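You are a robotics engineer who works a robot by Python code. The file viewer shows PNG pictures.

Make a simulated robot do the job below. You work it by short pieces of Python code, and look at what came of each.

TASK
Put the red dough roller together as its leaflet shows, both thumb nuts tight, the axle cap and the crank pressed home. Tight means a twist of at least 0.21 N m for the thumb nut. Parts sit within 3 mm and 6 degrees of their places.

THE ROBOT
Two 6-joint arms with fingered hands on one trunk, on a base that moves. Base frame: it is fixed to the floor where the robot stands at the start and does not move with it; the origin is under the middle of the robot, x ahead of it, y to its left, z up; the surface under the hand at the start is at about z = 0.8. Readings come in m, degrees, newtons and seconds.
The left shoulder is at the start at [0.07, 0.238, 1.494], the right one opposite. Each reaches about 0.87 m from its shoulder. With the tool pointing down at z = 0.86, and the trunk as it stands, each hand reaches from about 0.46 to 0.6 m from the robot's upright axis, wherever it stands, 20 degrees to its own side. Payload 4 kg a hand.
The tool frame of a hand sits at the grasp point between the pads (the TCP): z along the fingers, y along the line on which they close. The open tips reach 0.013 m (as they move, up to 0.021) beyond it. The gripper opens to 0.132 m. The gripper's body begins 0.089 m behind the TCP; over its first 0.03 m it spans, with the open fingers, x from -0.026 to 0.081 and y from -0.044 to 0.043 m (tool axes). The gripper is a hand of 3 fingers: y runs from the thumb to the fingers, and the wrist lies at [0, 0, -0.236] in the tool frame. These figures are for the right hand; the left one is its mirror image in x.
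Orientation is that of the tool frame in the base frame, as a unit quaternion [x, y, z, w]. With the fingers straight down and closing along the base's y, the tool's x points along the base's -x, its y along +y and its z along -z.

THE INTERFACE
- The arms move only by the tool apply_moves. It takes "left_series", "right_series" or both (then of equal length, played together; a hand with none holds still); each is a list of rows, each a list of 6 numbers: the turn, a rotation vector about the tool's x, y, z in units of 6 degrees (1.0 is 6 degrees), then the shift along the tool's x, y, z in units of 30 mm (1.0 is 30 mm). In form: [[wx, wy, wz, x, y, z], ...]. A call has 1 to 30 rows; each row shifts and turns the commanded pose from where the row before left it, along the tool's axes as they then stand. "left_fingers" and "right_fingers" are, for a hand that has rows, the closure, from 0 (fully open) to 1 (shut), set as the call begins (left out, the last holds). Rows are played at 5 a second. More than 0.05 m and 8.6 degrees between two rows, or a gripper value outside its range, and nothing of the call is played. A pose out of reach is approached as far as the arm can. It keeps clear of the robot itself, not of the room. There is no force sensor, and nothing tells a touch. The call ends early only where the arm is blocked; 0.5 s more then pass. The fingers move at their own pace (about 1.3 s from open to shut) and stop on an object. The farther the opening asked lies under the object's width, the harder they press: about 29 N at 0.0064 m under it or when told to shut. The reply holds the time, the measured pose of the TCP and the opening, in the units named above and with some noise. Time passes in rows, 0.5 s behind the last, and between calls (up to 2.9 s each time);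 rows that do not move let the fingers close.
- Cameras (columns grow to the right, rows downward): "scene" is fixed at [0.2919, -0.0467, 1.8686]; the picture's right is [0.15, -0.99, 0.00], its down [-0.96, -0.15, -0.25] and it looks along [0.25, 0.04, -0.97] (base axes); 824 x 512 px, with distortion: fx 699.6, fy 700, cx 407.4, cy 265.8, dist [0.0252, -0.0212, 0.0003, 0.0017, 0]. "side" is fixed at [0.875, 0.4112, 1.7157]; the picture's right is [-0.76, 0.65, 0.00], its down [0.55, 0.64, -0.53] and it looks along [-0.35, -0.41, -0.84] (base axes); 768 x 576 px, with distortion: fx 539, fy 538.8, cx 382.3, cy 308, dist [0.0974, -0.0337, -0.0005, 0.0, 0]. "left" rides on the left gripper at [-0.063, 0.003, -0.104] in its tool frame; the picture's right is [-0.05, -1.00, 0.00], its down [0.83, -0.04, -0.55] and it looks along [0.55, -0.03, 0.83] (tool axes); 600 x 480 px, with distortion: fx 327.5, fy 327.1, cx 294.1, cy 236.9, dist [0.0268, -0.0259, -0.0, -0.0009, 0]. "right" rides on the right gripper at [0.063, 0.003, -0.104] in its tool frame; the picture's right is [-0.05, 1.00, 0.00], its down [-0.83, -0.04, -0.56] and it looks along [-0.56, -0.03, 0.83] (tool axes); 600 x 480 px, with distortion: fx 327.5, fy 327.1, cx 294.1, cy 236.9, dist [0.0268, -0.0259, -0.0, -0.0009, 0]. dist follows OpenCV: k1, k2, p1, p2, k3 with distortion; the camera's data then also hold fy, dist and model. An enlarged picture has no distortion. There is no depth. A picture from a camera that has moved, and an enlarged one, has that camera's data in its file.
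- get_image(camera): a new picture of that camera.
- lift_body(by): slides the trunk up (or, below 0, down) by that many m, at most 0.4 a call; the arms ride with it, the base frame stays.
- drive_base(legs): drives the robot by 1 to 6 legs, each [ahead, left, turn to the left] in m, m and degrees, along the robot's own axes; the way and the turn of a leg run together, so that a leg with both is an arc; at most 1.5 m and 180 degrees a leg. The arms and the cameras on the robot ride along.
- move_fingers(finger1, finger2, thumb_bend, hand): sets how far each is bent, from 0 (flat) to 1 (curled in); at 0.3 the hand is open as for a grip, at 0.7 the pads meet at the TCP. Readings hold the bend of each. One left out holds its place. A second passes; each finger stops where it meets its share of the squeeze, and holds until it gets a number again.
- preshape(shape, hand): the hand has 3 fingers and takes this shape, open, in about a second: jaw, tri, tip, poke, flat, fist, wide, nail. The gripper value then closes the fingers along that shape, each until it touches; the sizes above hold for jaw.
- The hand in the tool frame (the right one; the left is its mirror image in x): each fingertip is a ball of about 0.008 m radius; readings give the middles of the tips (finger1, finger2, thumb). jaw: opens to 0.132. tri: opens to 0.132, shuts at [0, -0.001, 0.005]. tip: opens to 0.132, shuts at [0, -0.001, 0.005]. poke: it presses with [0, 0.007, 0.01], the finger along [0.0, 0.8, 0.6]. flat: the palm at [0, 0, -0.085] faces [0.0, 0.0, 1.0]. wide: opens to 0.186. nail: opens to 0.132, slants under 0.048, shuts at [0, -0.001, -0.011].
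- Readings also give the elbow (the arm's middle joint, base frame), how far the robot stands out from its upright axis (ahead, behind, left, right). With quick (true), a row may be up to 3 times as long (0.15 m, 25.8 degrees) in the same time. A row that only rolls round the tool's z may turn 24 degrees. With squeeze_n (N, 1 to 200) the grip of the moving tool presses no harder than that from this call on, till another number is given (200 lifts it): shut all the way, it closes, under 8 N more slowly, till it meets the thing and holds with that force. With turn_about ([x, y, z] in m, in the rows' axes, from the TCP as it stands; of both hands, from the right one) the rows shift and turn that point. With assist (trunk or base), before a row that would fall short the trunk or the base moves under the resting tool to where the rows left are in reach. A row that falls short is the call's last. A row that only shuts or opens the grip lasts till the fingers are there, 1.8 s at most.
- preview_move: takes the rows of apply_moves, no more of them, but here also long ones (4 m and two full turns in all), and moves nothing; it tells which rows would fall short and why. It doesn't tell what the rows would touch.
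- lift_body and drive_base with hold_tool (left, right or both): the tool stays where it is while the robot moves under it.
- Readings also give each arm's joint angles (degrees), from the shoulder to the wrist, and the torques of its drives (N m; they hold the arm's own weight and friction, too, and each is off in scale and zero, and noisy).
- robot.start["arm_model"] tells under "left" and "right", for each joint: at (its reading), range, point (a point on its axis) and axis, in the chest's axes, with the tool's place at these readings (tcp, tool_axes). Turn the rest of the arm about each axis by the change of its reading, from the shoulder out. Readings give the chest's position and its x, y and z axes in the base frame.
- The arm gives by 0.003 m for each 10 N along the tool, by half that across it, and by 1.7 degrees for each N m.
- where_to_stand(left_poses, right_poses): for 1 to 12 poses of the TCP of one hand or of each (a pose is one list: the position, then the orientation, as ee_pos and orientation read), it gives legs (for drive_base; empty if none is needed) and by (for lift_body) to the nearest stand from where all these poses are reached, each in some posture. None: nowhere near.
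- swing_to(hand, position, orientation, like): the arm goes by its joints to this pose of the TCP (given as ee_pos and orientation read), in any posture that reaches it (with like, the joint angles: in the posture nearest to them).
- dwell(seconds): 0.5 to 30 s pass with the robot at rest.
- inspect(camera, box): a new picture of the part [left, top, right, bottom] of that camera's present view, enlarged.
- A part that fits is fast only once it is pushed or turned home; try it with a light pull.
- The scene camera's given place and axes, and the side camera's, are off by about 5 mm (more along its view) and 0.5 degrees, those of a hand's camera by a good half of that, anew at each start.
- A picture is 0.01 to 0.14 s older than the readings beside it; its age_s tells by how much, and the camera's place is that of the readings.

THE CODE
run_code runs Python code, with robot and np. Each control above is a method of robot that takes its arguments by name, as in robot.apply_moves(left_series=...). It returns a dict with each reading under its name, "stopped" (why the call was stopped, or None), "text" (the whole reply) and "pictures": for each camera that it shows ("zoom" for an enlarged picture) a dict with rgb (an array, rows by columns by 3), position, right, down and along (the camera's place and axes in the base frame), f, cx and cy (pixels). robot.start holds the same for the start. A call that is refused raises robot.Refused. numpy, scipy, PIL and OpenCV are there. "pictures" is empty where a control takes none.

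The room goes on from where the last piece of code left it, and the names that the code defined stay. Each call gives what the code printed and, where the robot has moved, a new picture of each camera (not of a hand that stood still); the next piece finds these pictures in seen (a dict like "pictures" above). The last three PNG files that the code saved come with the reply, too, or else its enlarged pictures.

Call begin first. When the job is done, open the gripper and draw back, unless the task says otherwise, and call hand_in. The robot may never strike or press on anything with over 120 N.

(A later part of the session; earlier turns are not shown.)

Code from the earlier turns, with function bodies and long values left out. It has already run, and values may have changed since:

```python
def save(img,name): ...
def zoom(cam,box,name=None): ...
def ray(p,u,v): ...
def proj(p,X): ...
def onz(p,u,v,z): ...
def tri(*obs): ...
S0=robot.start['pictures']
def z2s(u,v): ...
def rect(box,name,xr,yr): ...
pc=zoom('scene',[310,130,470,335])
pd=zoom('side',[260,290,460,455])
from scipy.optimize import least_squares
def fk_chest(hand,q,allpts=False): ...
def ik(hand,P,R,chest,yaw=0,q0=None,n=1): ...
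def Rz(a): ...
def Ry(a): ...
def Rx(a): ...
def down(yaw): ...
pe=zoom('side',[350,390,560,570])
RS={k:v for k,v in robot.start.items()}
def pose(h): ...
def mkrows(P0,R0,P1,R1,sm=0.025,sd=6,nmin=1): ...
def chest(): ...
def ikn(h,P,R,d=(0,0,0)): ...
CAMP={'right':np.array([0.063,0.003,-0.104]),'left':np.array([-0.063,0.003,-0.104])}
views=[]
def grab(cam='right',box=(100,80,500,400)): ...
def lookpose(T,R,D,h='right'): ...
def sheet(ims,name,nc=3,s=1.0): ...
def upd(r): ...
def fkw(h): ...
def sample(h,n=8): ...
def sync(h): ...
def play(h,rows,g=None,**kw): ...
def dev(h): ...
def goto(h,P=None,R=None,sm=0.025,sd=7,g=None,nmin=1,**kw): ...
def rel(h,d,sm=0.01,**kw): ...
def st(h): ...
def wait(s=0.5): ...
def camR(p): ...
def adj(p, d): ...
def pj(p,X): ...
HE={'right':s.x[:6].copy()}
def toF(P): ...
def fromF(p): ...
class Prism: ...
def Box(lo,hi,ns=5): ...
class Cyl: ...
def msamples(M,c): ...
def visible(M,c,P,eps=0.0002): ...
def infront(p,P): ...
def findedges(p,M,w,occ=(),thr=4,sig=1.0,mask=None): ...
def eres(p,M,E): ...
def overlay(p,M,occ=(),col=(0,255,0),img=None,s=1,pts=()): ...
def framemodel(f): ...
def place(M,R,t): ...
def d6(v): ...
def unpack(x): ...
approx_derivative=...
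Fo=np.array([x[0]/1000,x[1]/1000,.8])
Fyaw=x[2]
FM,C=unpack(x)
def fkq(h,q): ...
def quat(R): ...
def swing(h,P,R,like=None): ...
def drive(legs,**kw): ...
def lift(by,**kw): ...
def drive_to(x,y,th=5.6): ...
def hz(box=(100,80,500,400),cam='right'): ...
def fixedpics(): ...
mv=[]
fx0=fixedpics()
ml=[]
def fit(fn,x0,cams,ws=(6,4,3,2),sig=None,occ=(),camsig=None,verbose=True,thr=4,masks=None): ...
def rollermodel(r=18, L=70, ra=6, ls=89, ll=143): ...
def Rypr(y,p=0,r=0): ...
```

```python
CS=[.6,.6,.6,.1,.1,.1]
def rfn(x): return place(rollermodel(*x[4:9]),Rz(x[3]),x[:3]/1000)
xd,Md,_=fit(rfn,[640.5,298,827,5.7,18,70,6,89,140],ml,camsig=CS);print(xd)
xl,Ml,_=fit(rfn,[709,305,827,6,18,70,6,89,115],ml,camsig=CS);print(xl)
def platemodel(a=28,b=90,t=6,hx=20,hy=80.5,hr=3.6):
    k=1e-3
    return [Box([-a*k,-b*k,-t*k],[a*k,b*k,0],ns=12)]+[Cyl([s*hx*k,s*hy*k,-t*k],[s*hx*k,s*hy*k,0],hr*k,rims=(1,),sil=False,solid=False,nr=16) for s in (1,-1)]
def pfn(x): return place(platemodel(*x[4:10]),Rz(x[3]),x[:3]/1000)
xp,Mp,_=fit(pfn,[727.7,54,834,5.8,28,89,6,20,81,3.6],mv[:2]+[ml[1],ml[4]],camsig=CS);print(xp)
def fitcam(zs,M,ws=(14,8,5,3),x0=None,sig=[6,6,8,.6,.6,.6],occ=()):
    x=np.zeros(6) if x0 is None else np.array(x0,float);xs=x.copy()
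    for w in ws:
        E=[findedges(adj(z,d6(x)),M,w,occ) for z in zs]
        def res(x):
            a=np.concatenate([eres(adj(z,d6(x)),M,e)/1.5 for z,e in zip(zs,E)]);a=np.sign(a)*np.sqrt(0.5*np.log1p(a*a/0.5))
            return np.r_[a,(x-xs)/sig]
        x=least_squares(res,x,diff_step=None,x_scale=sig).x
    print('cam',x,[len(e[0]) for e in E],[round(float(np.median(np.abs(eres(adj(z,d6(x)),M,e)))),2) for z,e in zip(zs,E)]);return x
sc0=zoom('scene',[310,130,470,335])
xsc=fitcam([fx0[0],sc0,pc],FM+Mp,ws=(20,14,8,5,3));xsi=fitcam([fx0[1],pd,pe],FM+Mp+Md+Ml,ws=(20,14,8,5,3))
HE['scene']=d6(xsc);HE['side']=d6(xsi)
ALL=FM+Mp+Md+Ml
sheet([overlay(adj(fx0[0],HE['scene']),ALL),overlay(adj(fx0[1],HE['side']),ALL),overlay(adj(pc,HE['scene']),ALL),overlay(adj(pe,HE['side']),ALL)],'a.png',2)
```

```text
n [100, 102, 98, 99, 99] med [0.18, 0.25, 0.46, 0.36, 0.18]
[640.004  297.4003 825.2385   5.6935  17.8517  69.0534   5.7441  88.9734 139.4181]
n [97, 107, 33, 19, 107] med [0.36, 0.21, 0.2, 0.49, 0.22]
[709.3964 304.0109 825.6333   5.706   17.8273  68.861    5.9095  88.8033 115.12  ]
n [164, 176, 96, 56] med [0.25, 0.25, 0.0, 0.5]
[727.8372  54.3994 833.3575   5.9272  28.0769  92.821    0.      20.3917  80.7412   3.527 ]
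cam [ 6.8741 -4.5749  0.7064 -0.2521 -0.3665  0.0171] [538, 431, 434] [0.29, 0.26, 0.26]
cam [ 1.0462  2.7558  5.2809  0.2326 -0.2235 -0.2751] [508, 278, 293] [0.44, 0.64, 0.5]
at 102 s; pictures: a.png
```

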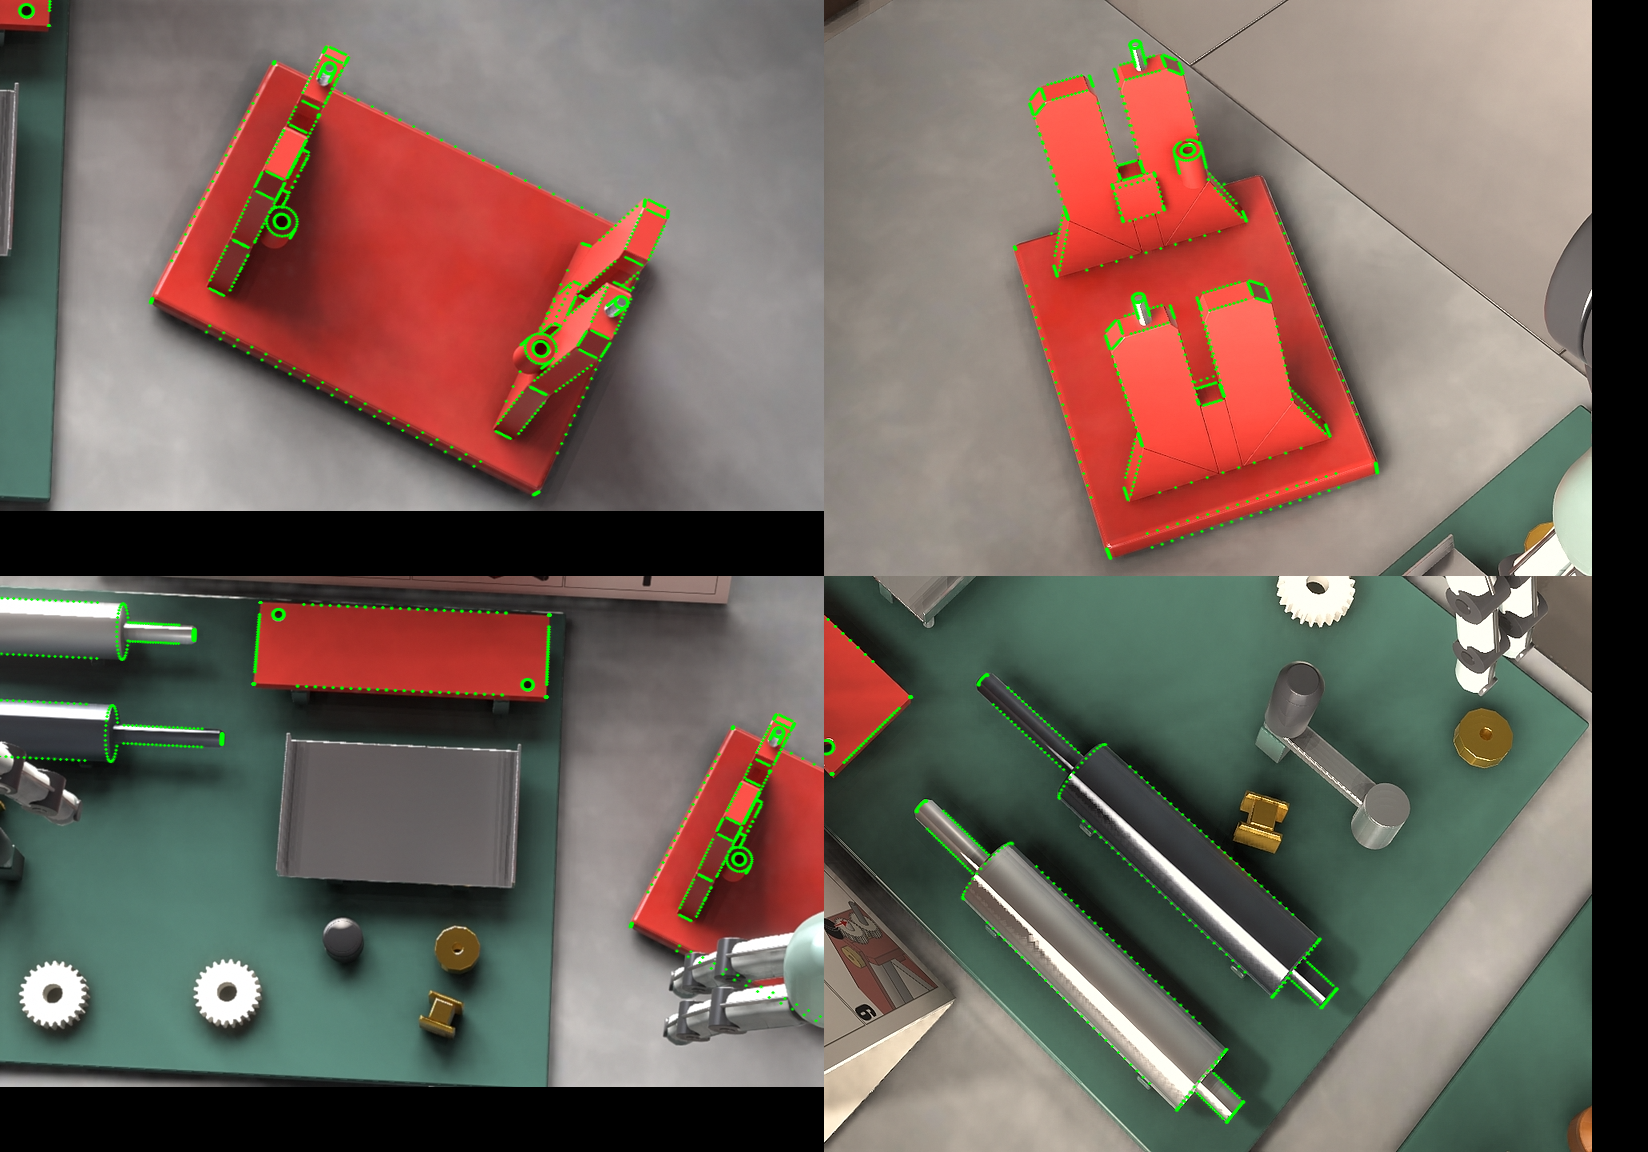

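```python
goto('right',[0.60,0.24,0.98],down(0));goto('right',[0.642,0.28,0.98],down(-84.3))
Z6=[[0]*6]
def grip(h,g,n=1,**kw):
    r=play(h,Z6*n,g,**kw);print('g',g,'w',RS[h+'_gripper_width'],'tips',RS[h+'_fingertips'],'bend',RS[h+'_bend']);return r
ims=[]
for g in (0.3,0.6,0.8,1.0):
    grip('right',g)
    if g in (0.6,1.0):
        p=hz((0,0,600,480));P,R=pose('right')
        ims.append(overlay(p,[],pts=[P+R@np.array(t) for t in RS['right_fingertips']]))
        u=proj(S0['side'],P+[0,0,.05]);ims.append(zoom('side',[u[0]-80,u[1]-70,u[0]+80,u[1]+70])['rgb'])
sheet(ims,'a.png',2)
```

```text
g 0.3 w 0.09 tips [[0.0119, 0.0539, 0.0051], [-0.0122, 0.054, 0.0053], [-0.0002, -0.0549, 0.0038]] bend [0.42, 0.42, 0.43]
g 0.6 w 0.0519 tips [[0.0113, 0.034, 0.0053], [-0.0119, 0.0343, 0.0049], [-0.0001, -0.0351, 0.0043]] bend [0.54, 0.54, 0.54]
g 0.8 w 0.0221 tips [[0.0119, 0.0178, 0.0033], [-0.0118, 0.0185, 0.0037], [0.0004, -0.0159, 0.003]] bend [0.64, 0.64, 0.64]
g 1.0 w 0.0001 tips [[0.0124, 0.0051, 0.0033], [-0.0121, 0.0049, 0.004], [0.0005, -0.0037, 0.0023]] bend [0.72, 0.72, 0.7]
at 113 s; pictures: scene, right, side, a.png
```

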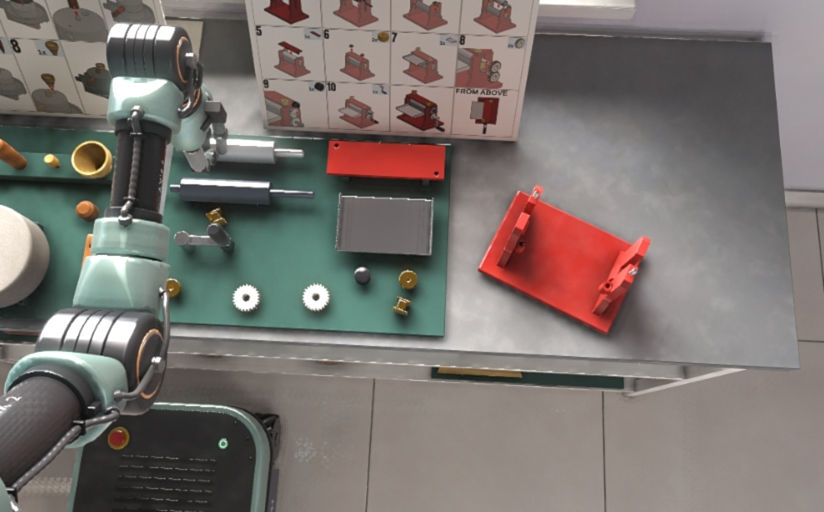

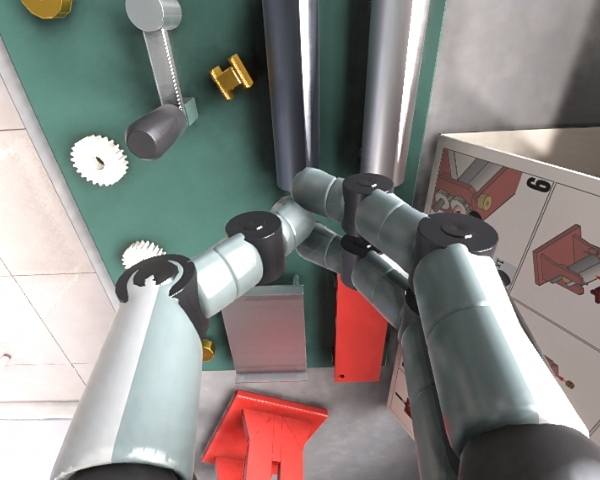

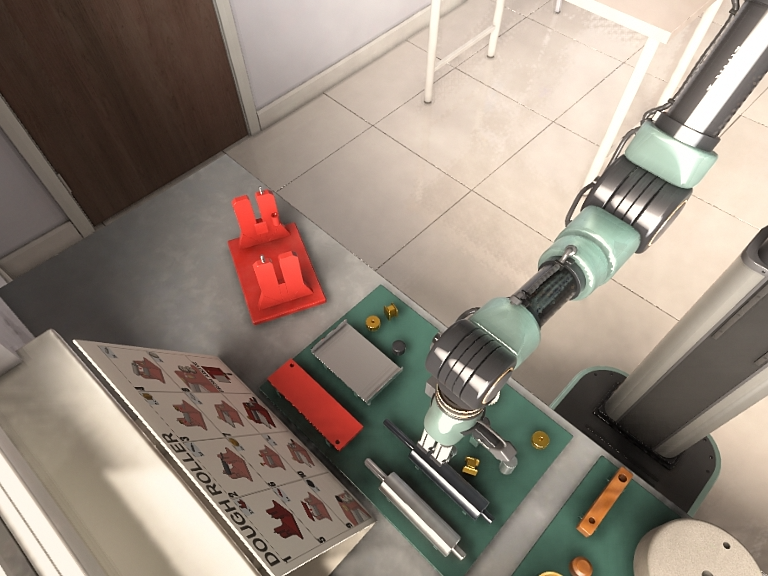

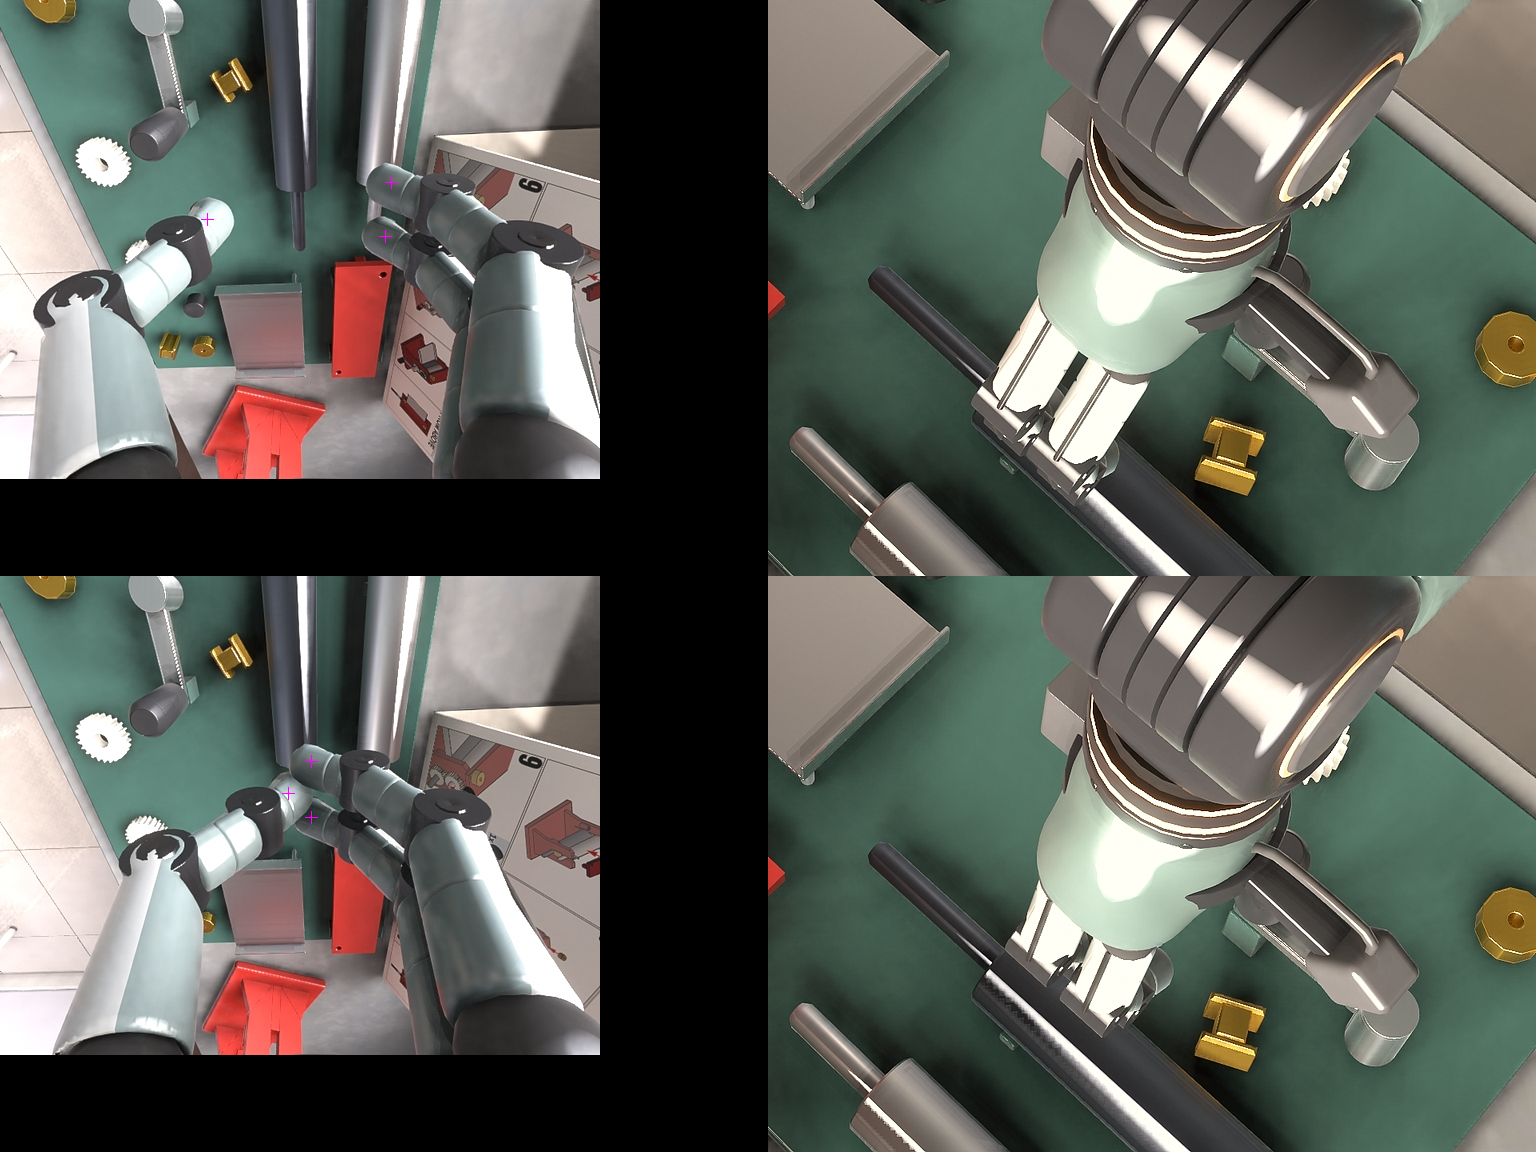

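```python
def toolcam(p,h='right'):
    # the same picture with its camera given in the tool frame (fixed mounting)
    q=dict(p);q.update(TC[h]);return q
Cn=np.array([[-0.0536,-0.829,-0.5567],[0.9985,-0.045,-0.0289],[-0.001,-0.5575,0.8302]])
acc=np.array([np.r_[v['R'].T@(v['z']['position']-v['P']),(v['R'].T@camR(v['z'])).ravel()] for v in views]);print(acc.mean(0),acc.std(0))
Cn=acc.mean(0)[3:].reshape(3,3);U,_,Vt=np.linalg.svd(Cn);Cn=U@Vt
t=adj(dict(position=CAMP['right'],right=Cn[:,0],down=Cn[:,1],along=Cn[:,2]),HE['right']);TC={'right':t};print(t)
pt=toolcam(p)
def onx(p,u,v,x):
    o,d=ray(p,u,v);return (o+d*(x-o[0])/d[0])*1000
print('g.6 thumb',onx(pt,175,230,.009),onx(pt,78,288,.0105),'f1',onx(pt,448,183,.021),onx(pt,536,237,.0225))
print('g1 thumb',onx(pt,253,224,.009),onx(pt,158,270,.0105),'f1',onx(pt,368,182,.021),onx(pt,453,226,.0225))
print('g0 thumb',onx(pt,80,236,.009),onx(pt,63,300,.0105),'f1',onx(pt,535,186,.021),onx(pt,570,243,.0225))
ims=[]
def shape(h,s): r=upd(robot.preshape(shape=s,hand=h));print(s,RS[h+'_gripper_width'],RS[h+'_fingertips'])
for s_,gs in (('tri',(0.8,)),('tip',(0.6,0.8)),('nail',(0.6,0.75,0.9))):
    shape('right',s_)
    for g in gs:
        grip('right',g);wait();p=toolcam(zoom('right',(0,0,600,480)));ims.append(overlay(p,[],pts=RS['right_fingertips']))
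sheet(ims,'a.png',3)
```

```text
[ 0.0627  0.0038 -0.1046 -0.0521 -0.8305 -0.5545  0.9986 -0.043  -0.0293  0.0004 -0.5553  0.8316] [0.0014 0.0009 0.0007 0.0011 0.0011 0.0016 0.0001 0.001  0.0017 0.0017 0.0016 0.0011]
{'position': array([ 0.0629,  0.0005, -0.1015]), 'right': array([-0.0525,  0.9986, -0.0011]), 'down': array([-0.832 , -0.0444, -0.553 ]), 'along': array([-0.5523, -0.0281,  0.8332])}
g.6 thumb [  9.     -40.4975 -13.5595] [ 10.5    -56.0843 -41.6994] f1 [ 21.      44.7458 -13.4729] [ 22.5     50.2124 -45.0619]
g1 thumb [  9.     -15.1463 -12.0244] [ 10.5    -37.8052 -35.8349] f1 [ 21.      21.7517 -10.0144] [ 22.5     35.183  -39.3412]
g0 thumb [  9.     -71.4572 -14.6062] [ 10.5    -57.4281 -45.8137] f1 [ 21.      67.2086 -18.1726] [ 22.5     55.4093 -47.6893]
tri 0.1308 [[0.0117, 0.0666, 0.0074], [-0.0116, 0.0667, 0.0083], [-0.0001, -0.0695, 0.0058]]
g 0.8 w 0.025 tips [[0.0121, 0.0173, 0.0038], [-0.012, 0.0168, 0.0036], [-0.0006, -0.0189, 0.003]] bend [0.65, 0.65, 0.62]
tip 0.1302 [[0.0115, 0.0722, 0.006], [-0.0115, 0.0724, 0.0059], [0.0001, -0.0727, 0.0049]]
g 0.6 w 0.0468 tips [[0.0111, 0.0307, 0.0052], [-0.0121, 0.0301, 0.0048], [-0.0001, -0.0321, 0.004]] bend [0.57, 0.57, 0.55]
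g 0.8 w 0.0253 tips [[0.0118, 0.0215, 0.0051], [-0.0117, 0.0218, 0.004], [-0.0008, -0.0215, 0.0041]] bend [0.62, 0.62, 0.62]
nail 0.1251 [[0.0117, 0.0728, 0.0063], [-0.0121, 0.074, 0.0062], [0.0006, -0.0726, 0.0051]]
g 0.6 w 0.0528 tips [[0.0117, 0.0339, -0.0081], [-0.0115, 0.0341, -0.0088], [-0.0001, -0.0359, -0.0084]] bend [0.57, 0.57, 0.42]
g 0.75 w 0.0326 tips [[0.0119, 0.0234, -0.0116], [-0.0122, 0.0243, -0.0111], [-0.0003, -0.0256, -0.0118]] bend [0.65, 0.65, 0.48]
g 0.9 w 0.0117 tips [[0.0128, 0.0125, -0.0123], [-0.0118, 0.0118, -0.0122], [0.0003, -0.014, -0.0129]] bend [0.73, 0.73, 0.57]
at 130 s; pictures: scene, right, side, a.png
```

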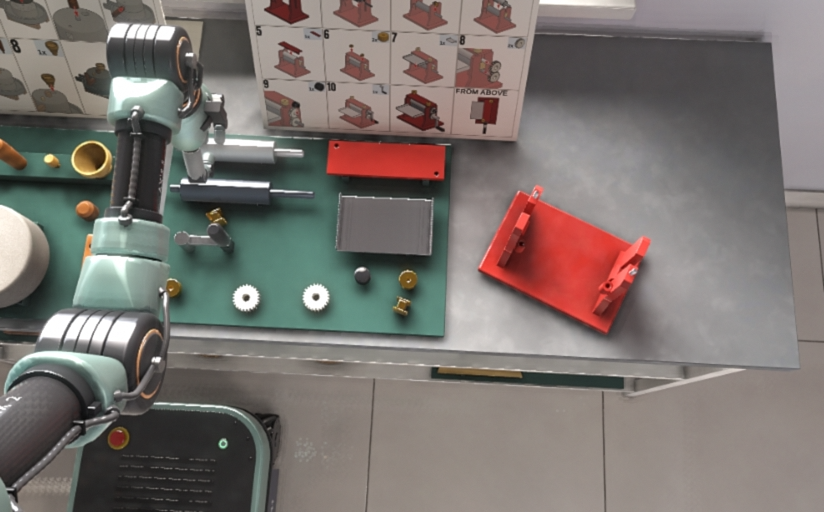

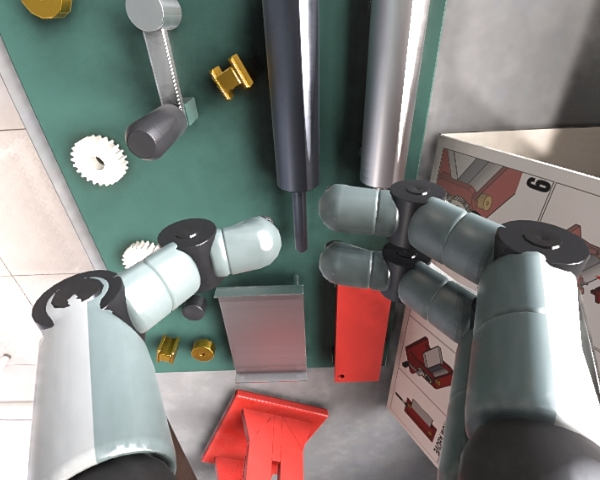

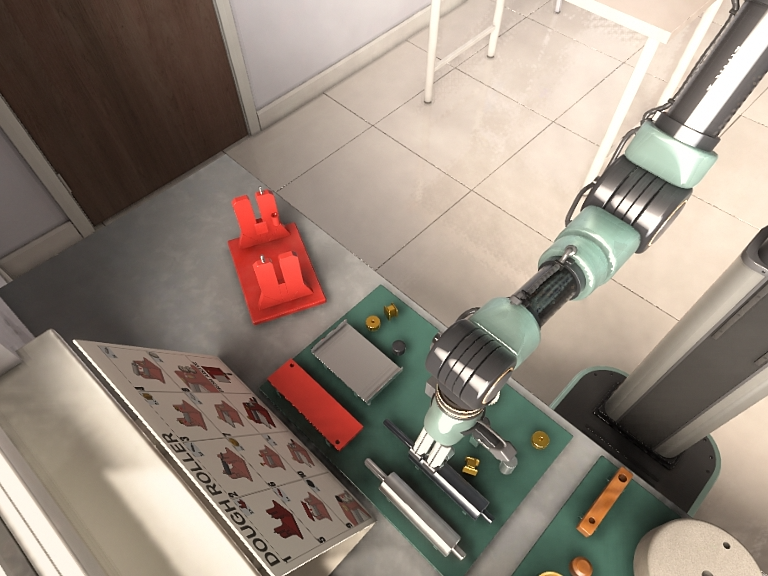

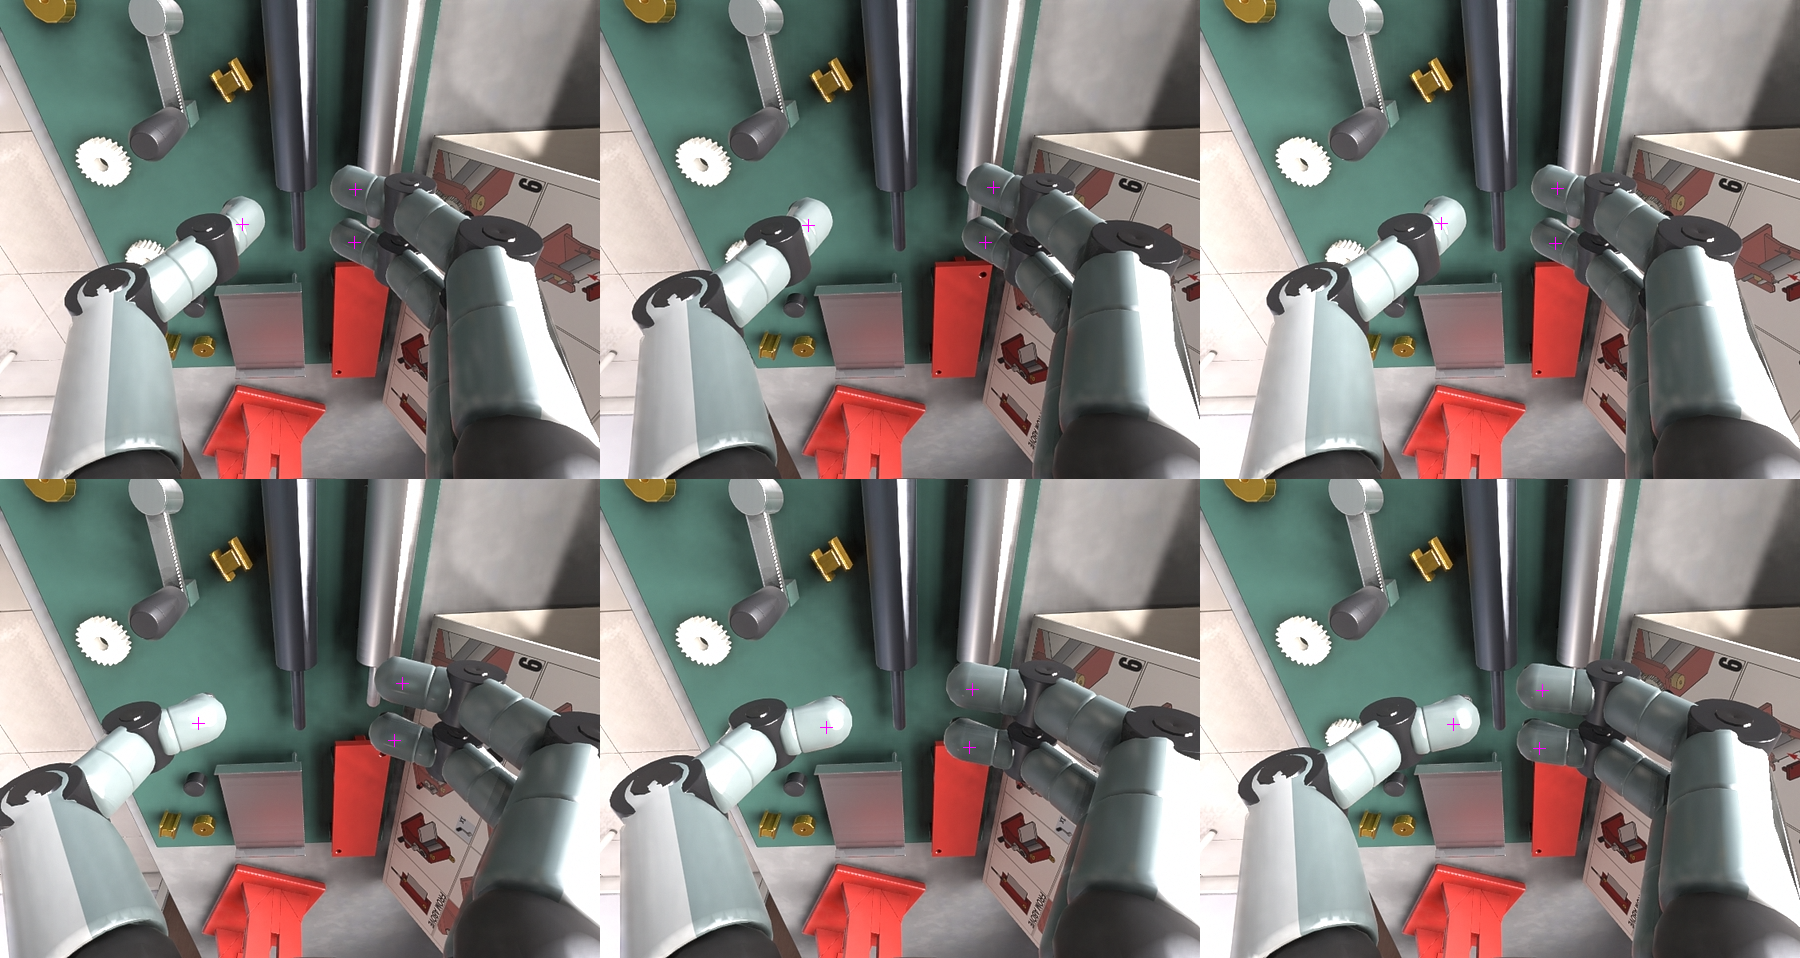

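```python
shape('right','jaw');grip('right',0.645);grip('right',0.645,2)
def cpose(h='right'):
    # best guess of the tool's pose: mean of the reading and of the camera's reading
    P,R=pose(h);c=robot.get_image(camera=h)['pictures'][h]
    return (P+c['position']-R@CAMP[h])/2,R
def fz(cam,X,half=60):
    u=proj(S0[cam],X);a=S0[cam]['rgb'].shape;k=a[0]/a[1]
    l=int(np.clip(u[0]-half,0,a[1]-2*half));t=int(np.clip(u[1]-half*k,0,a[0]-2*half*k))
    return adj(zoom(cam,[l,t,l+2*half,t+int(2*half*k)]),HE[cam])
G=xd[:3]/1000+Rz(xd[3])@[0,-0.013,0]+[0,0,0.0025];Rg=down(xd[3]-90)
print(G,ikn('right',G,Rg))
goto('right',G+[0,0,0.11],Rg);goto('right',G+[0,0,0.04],Rg,sm=0.015);wait();st('right')
p=hz((0,0,600,480));xx,MM,_=fit(rfn,xd,[p],sig=[2,2,.5,1,.01,.01,.01,.01,.01]);print(xx[:4]-xd[:4])
save(overlay(p,MM),'a.png')
```

```text
jaw 0.1316 [[0.0127, 0.0731, 0.0061], [-0.0122, 0.0734, 0.0064], [0.0, -0.0731, 0.0047]]
g 0.645 w 0.0458 tips [[0.012, 0.0295, 0.0049], [-0.0123, 0.029, 0.0043], [0.0006, -0.0334, 0.0047]] bend [0.57, 0.57, 0.56]
g 0.645 w 0.0475 tips [[0.0125, 0.0307, 0.0047], [-0.0121, 0.031, 0.0046], [0.0006, -0.0334, 0.0047]] bend [0.56, 0.56, 0.56]
[0.6413 0.2845 0.8277] (array([ 38.1,   0. ,   0. ,  18.8,  -0. , -57. ,  -0.3]), np.float64(0.0))
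right P [0.6411 0.2855 0.8676] eul [-84.    0.2  -0.2] dev [-0.2  1.  -0.1] [0.15 0.17 0.31] w 0.0475 q [26.7, 0.2, 0.0, 47.4, 0.4, -74.1, -0.6] tq [10.76, 0.92, 0.39, 3.44, 0.09, 0.11, -0.05]
n [62] med [0.25]
[-0.4879  0.166  -0.11    0.038 ]
at 136 s; pictures: scene, right, side, a.png
```

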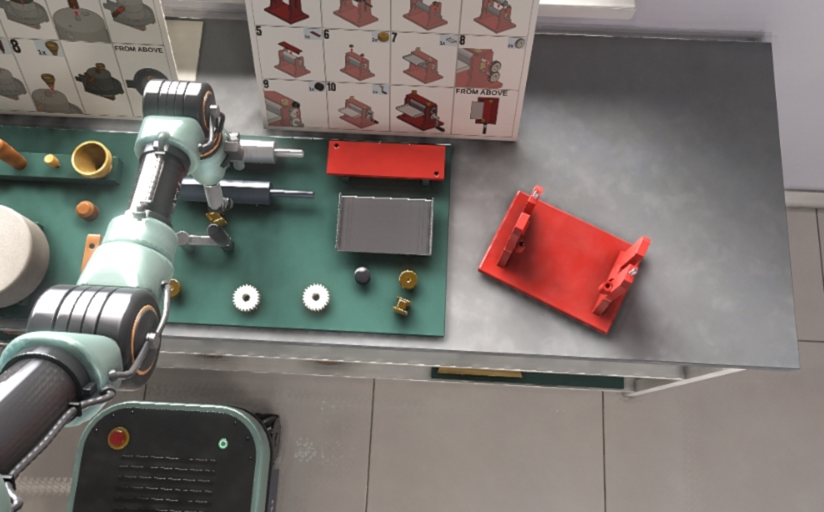

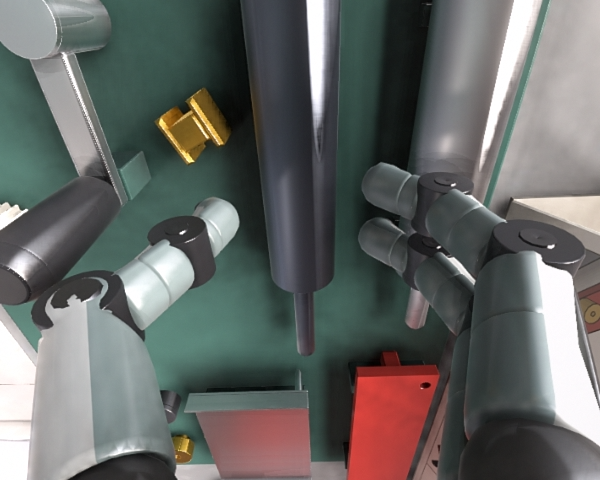

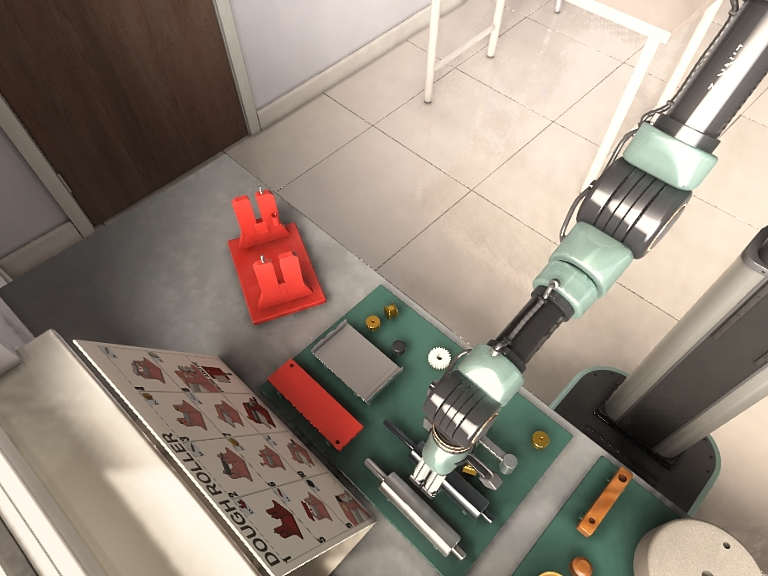

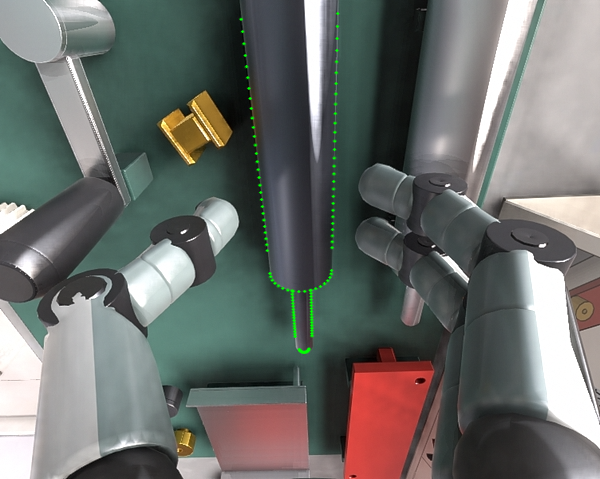

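```python
lift(-0.06,hold_tool='right');st('right')
goto('right',G+[0,0,0.02],Rg,sm=0.01);st('right')
goto('right',G,Rg,sm=0.006);st('right')
a=hz((0,0,600,480))
grip('right',1.0,squeeze_n=30);wait();st('right');print(RS['right_fingertips'])
b=hz((0,0,600,480))
rel('right',[0,0,0.025],sm=0.005);wait();st('right');print(RS['right_fingertips'])
sheet([a['rgb'],b['rgb']],'a.png')
```

```text
chest [0.0858, 0.4692, 1.436]
right P [0.6419 0.2846 0.868 ] eul [-84.    0.2  -0.2] dev [0. 0. 0.] [0. 0. 0.] w 0.0475 q [23.0, 0.2, 0.0, 63.8, 0.4, -86.8, -0.4] tq [9.94, 0.83, 0.42, 3.64, 0.07, 0.13, -0.05]
right P [0.6402 0.2845 0.8472] eul [-84.6   0.2   0.3] dev [-1.1  0.  -0.5] [ 0.25 -0.23 -0.26] w 0.0475 q [23.2, 0.3, 0.0, 59.7, 0.5, -82.6, 0.0] tq [9.5, 1.11, 0.38, 3.68, 0.09, 0.15, -0.08]
right P [0.6409 0.2859 0.8278] eul [-84.5   0.2   0.1] dev [-0.4  1.4  0.1] [ 0.25 -0.07 -0.18] w 0.0475 q [24.6, 0.2, 0.0, 54.0, 0.5, -78.2, 0.0] tq [9.4, 0.63, 0.23, 3.66, 0.11, 0.13, -0.05]
g 1.0 w 0.0313 tips [[0.0113, 0.0233, 0.0048], [-0.0118, 0.0233, 0.005], [-0.0008, -0.0218, 0.0033]] bend [0.61, 0.61, 0.61]
right P [0.64   0.285  0.8273] eul [-84.5   0.2   0.3] dev [-1.3  0.5 -0.4] [ 0.25 -0.23 -0.18] w 0.0313 q [24.6, 0.2, 0.0, 54.0, 0.4, -78.2, -0.1] tq [11.76, 0.33, 0.57, 4.54, 0.19, 0.24, 0.0]
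[[0.0113, 0.0233, 0.0048], [-0.0118, 0.0233, 0.005], [-0.0008, -0.0218, 0.0033]]
right P [0.6397 0.2849 0.8541] eul [-84.5   0.2   0.3] dev [-1.6  0.4  1.4] [ 0.25 -0.23 -0.18] w 0.0313 q [23.0, 0.2, 0.0, 61.3, 0.4, -83.9, 0.0] tq [11.32, 1.09, 0.45, 4.52, 0.14, 0.1, -0.1]
[[0.0113, 0.0233, 0.0048], [-0.0118, 0.0233, 0.005], [-0.0008, -0.0218, 0.0033]]
at 145 s; pictures: scene, right, left, side, a.png
```

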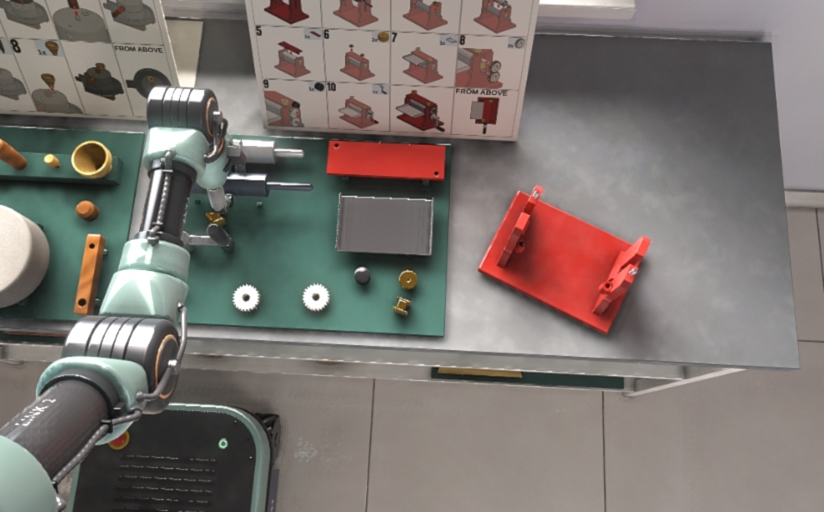

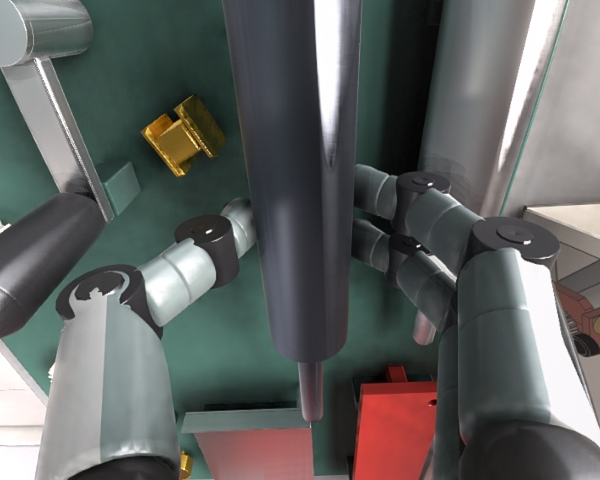

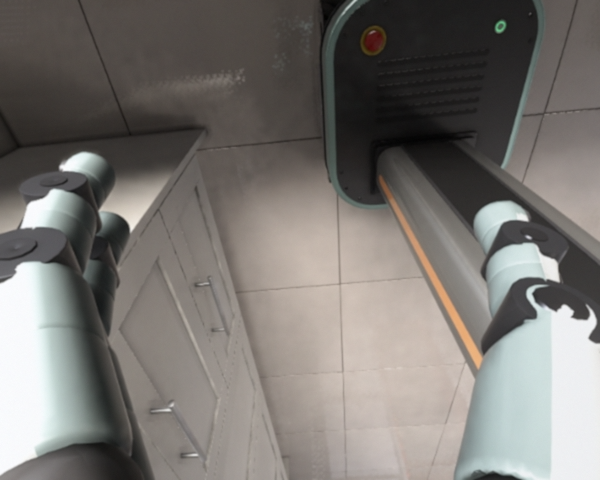

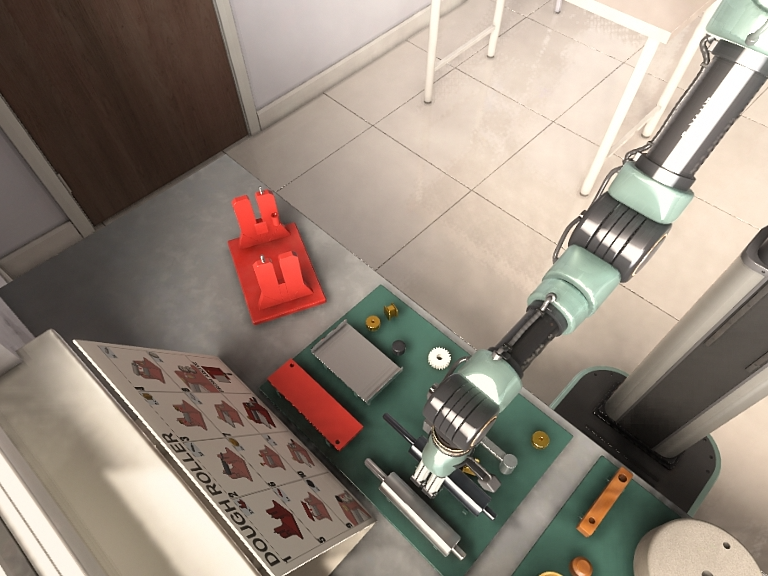

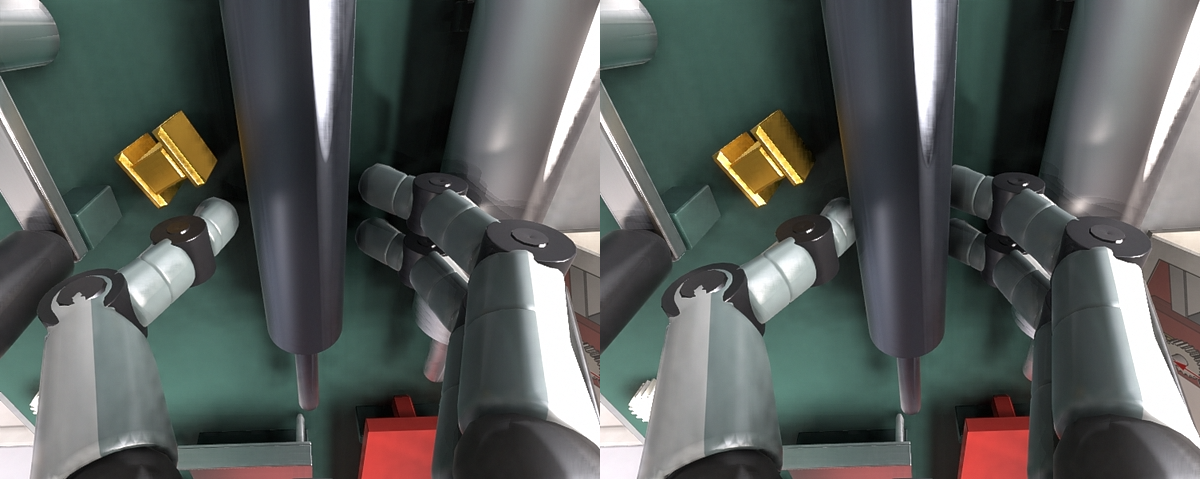

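```python
rel('right',[0,0,0.10],sm=0.015);lift(0.055);goto('right',[0.60,0.26,1.02],down(-95),sm=0.015,sd=4)
drive_to(0.09,0.02)
RF=Rz(Fyaw)
def FP3(x,y,z): return Fo+Rz(Fyaw)@np.array([x,y,z])/1000
goto('right',FP3(0,-13,185),down(Fyaw-90),sm=0.012,sd=4);wait(1);st('right')
def rfn6(dims):
    return lambda x: place(rollermodel(*dims),Rypr(x[3],0,x[4]),x[:3]/1000)
P,R=cpose();cams=[hz((120,0,480,288)),hz((200,240,440,432)),fz('side',P,75),fz('scene',P,110)]
x0=np.r_[(P+R@[0.013,0,0.001])*1000,Fyaw,0]
sheet([overlay(c,FM+rfn6(xd[4:])(x0)) for c in cams],'a.png',2)
```

```text
chest [0.0853, 0.4711, 1.4868]
base [0.0934, 0.018, 5.7]
right P [ 0.6062 -0.2529  0.9849] eul [-108.8    0.3    0.4] dev [-0.5  0.5 -0.1] [ 0.17 -0.44  0.18] w 0.0315 q [12.2, 13.7, 0.0, 89.2, 13.7, -101.0, 24.4] tq [9.16, 4.71, 0.34, 4.69, 0.11, 0.11, -0.04]
at 159 s; pictures: scene, right, left, side, a.png
```

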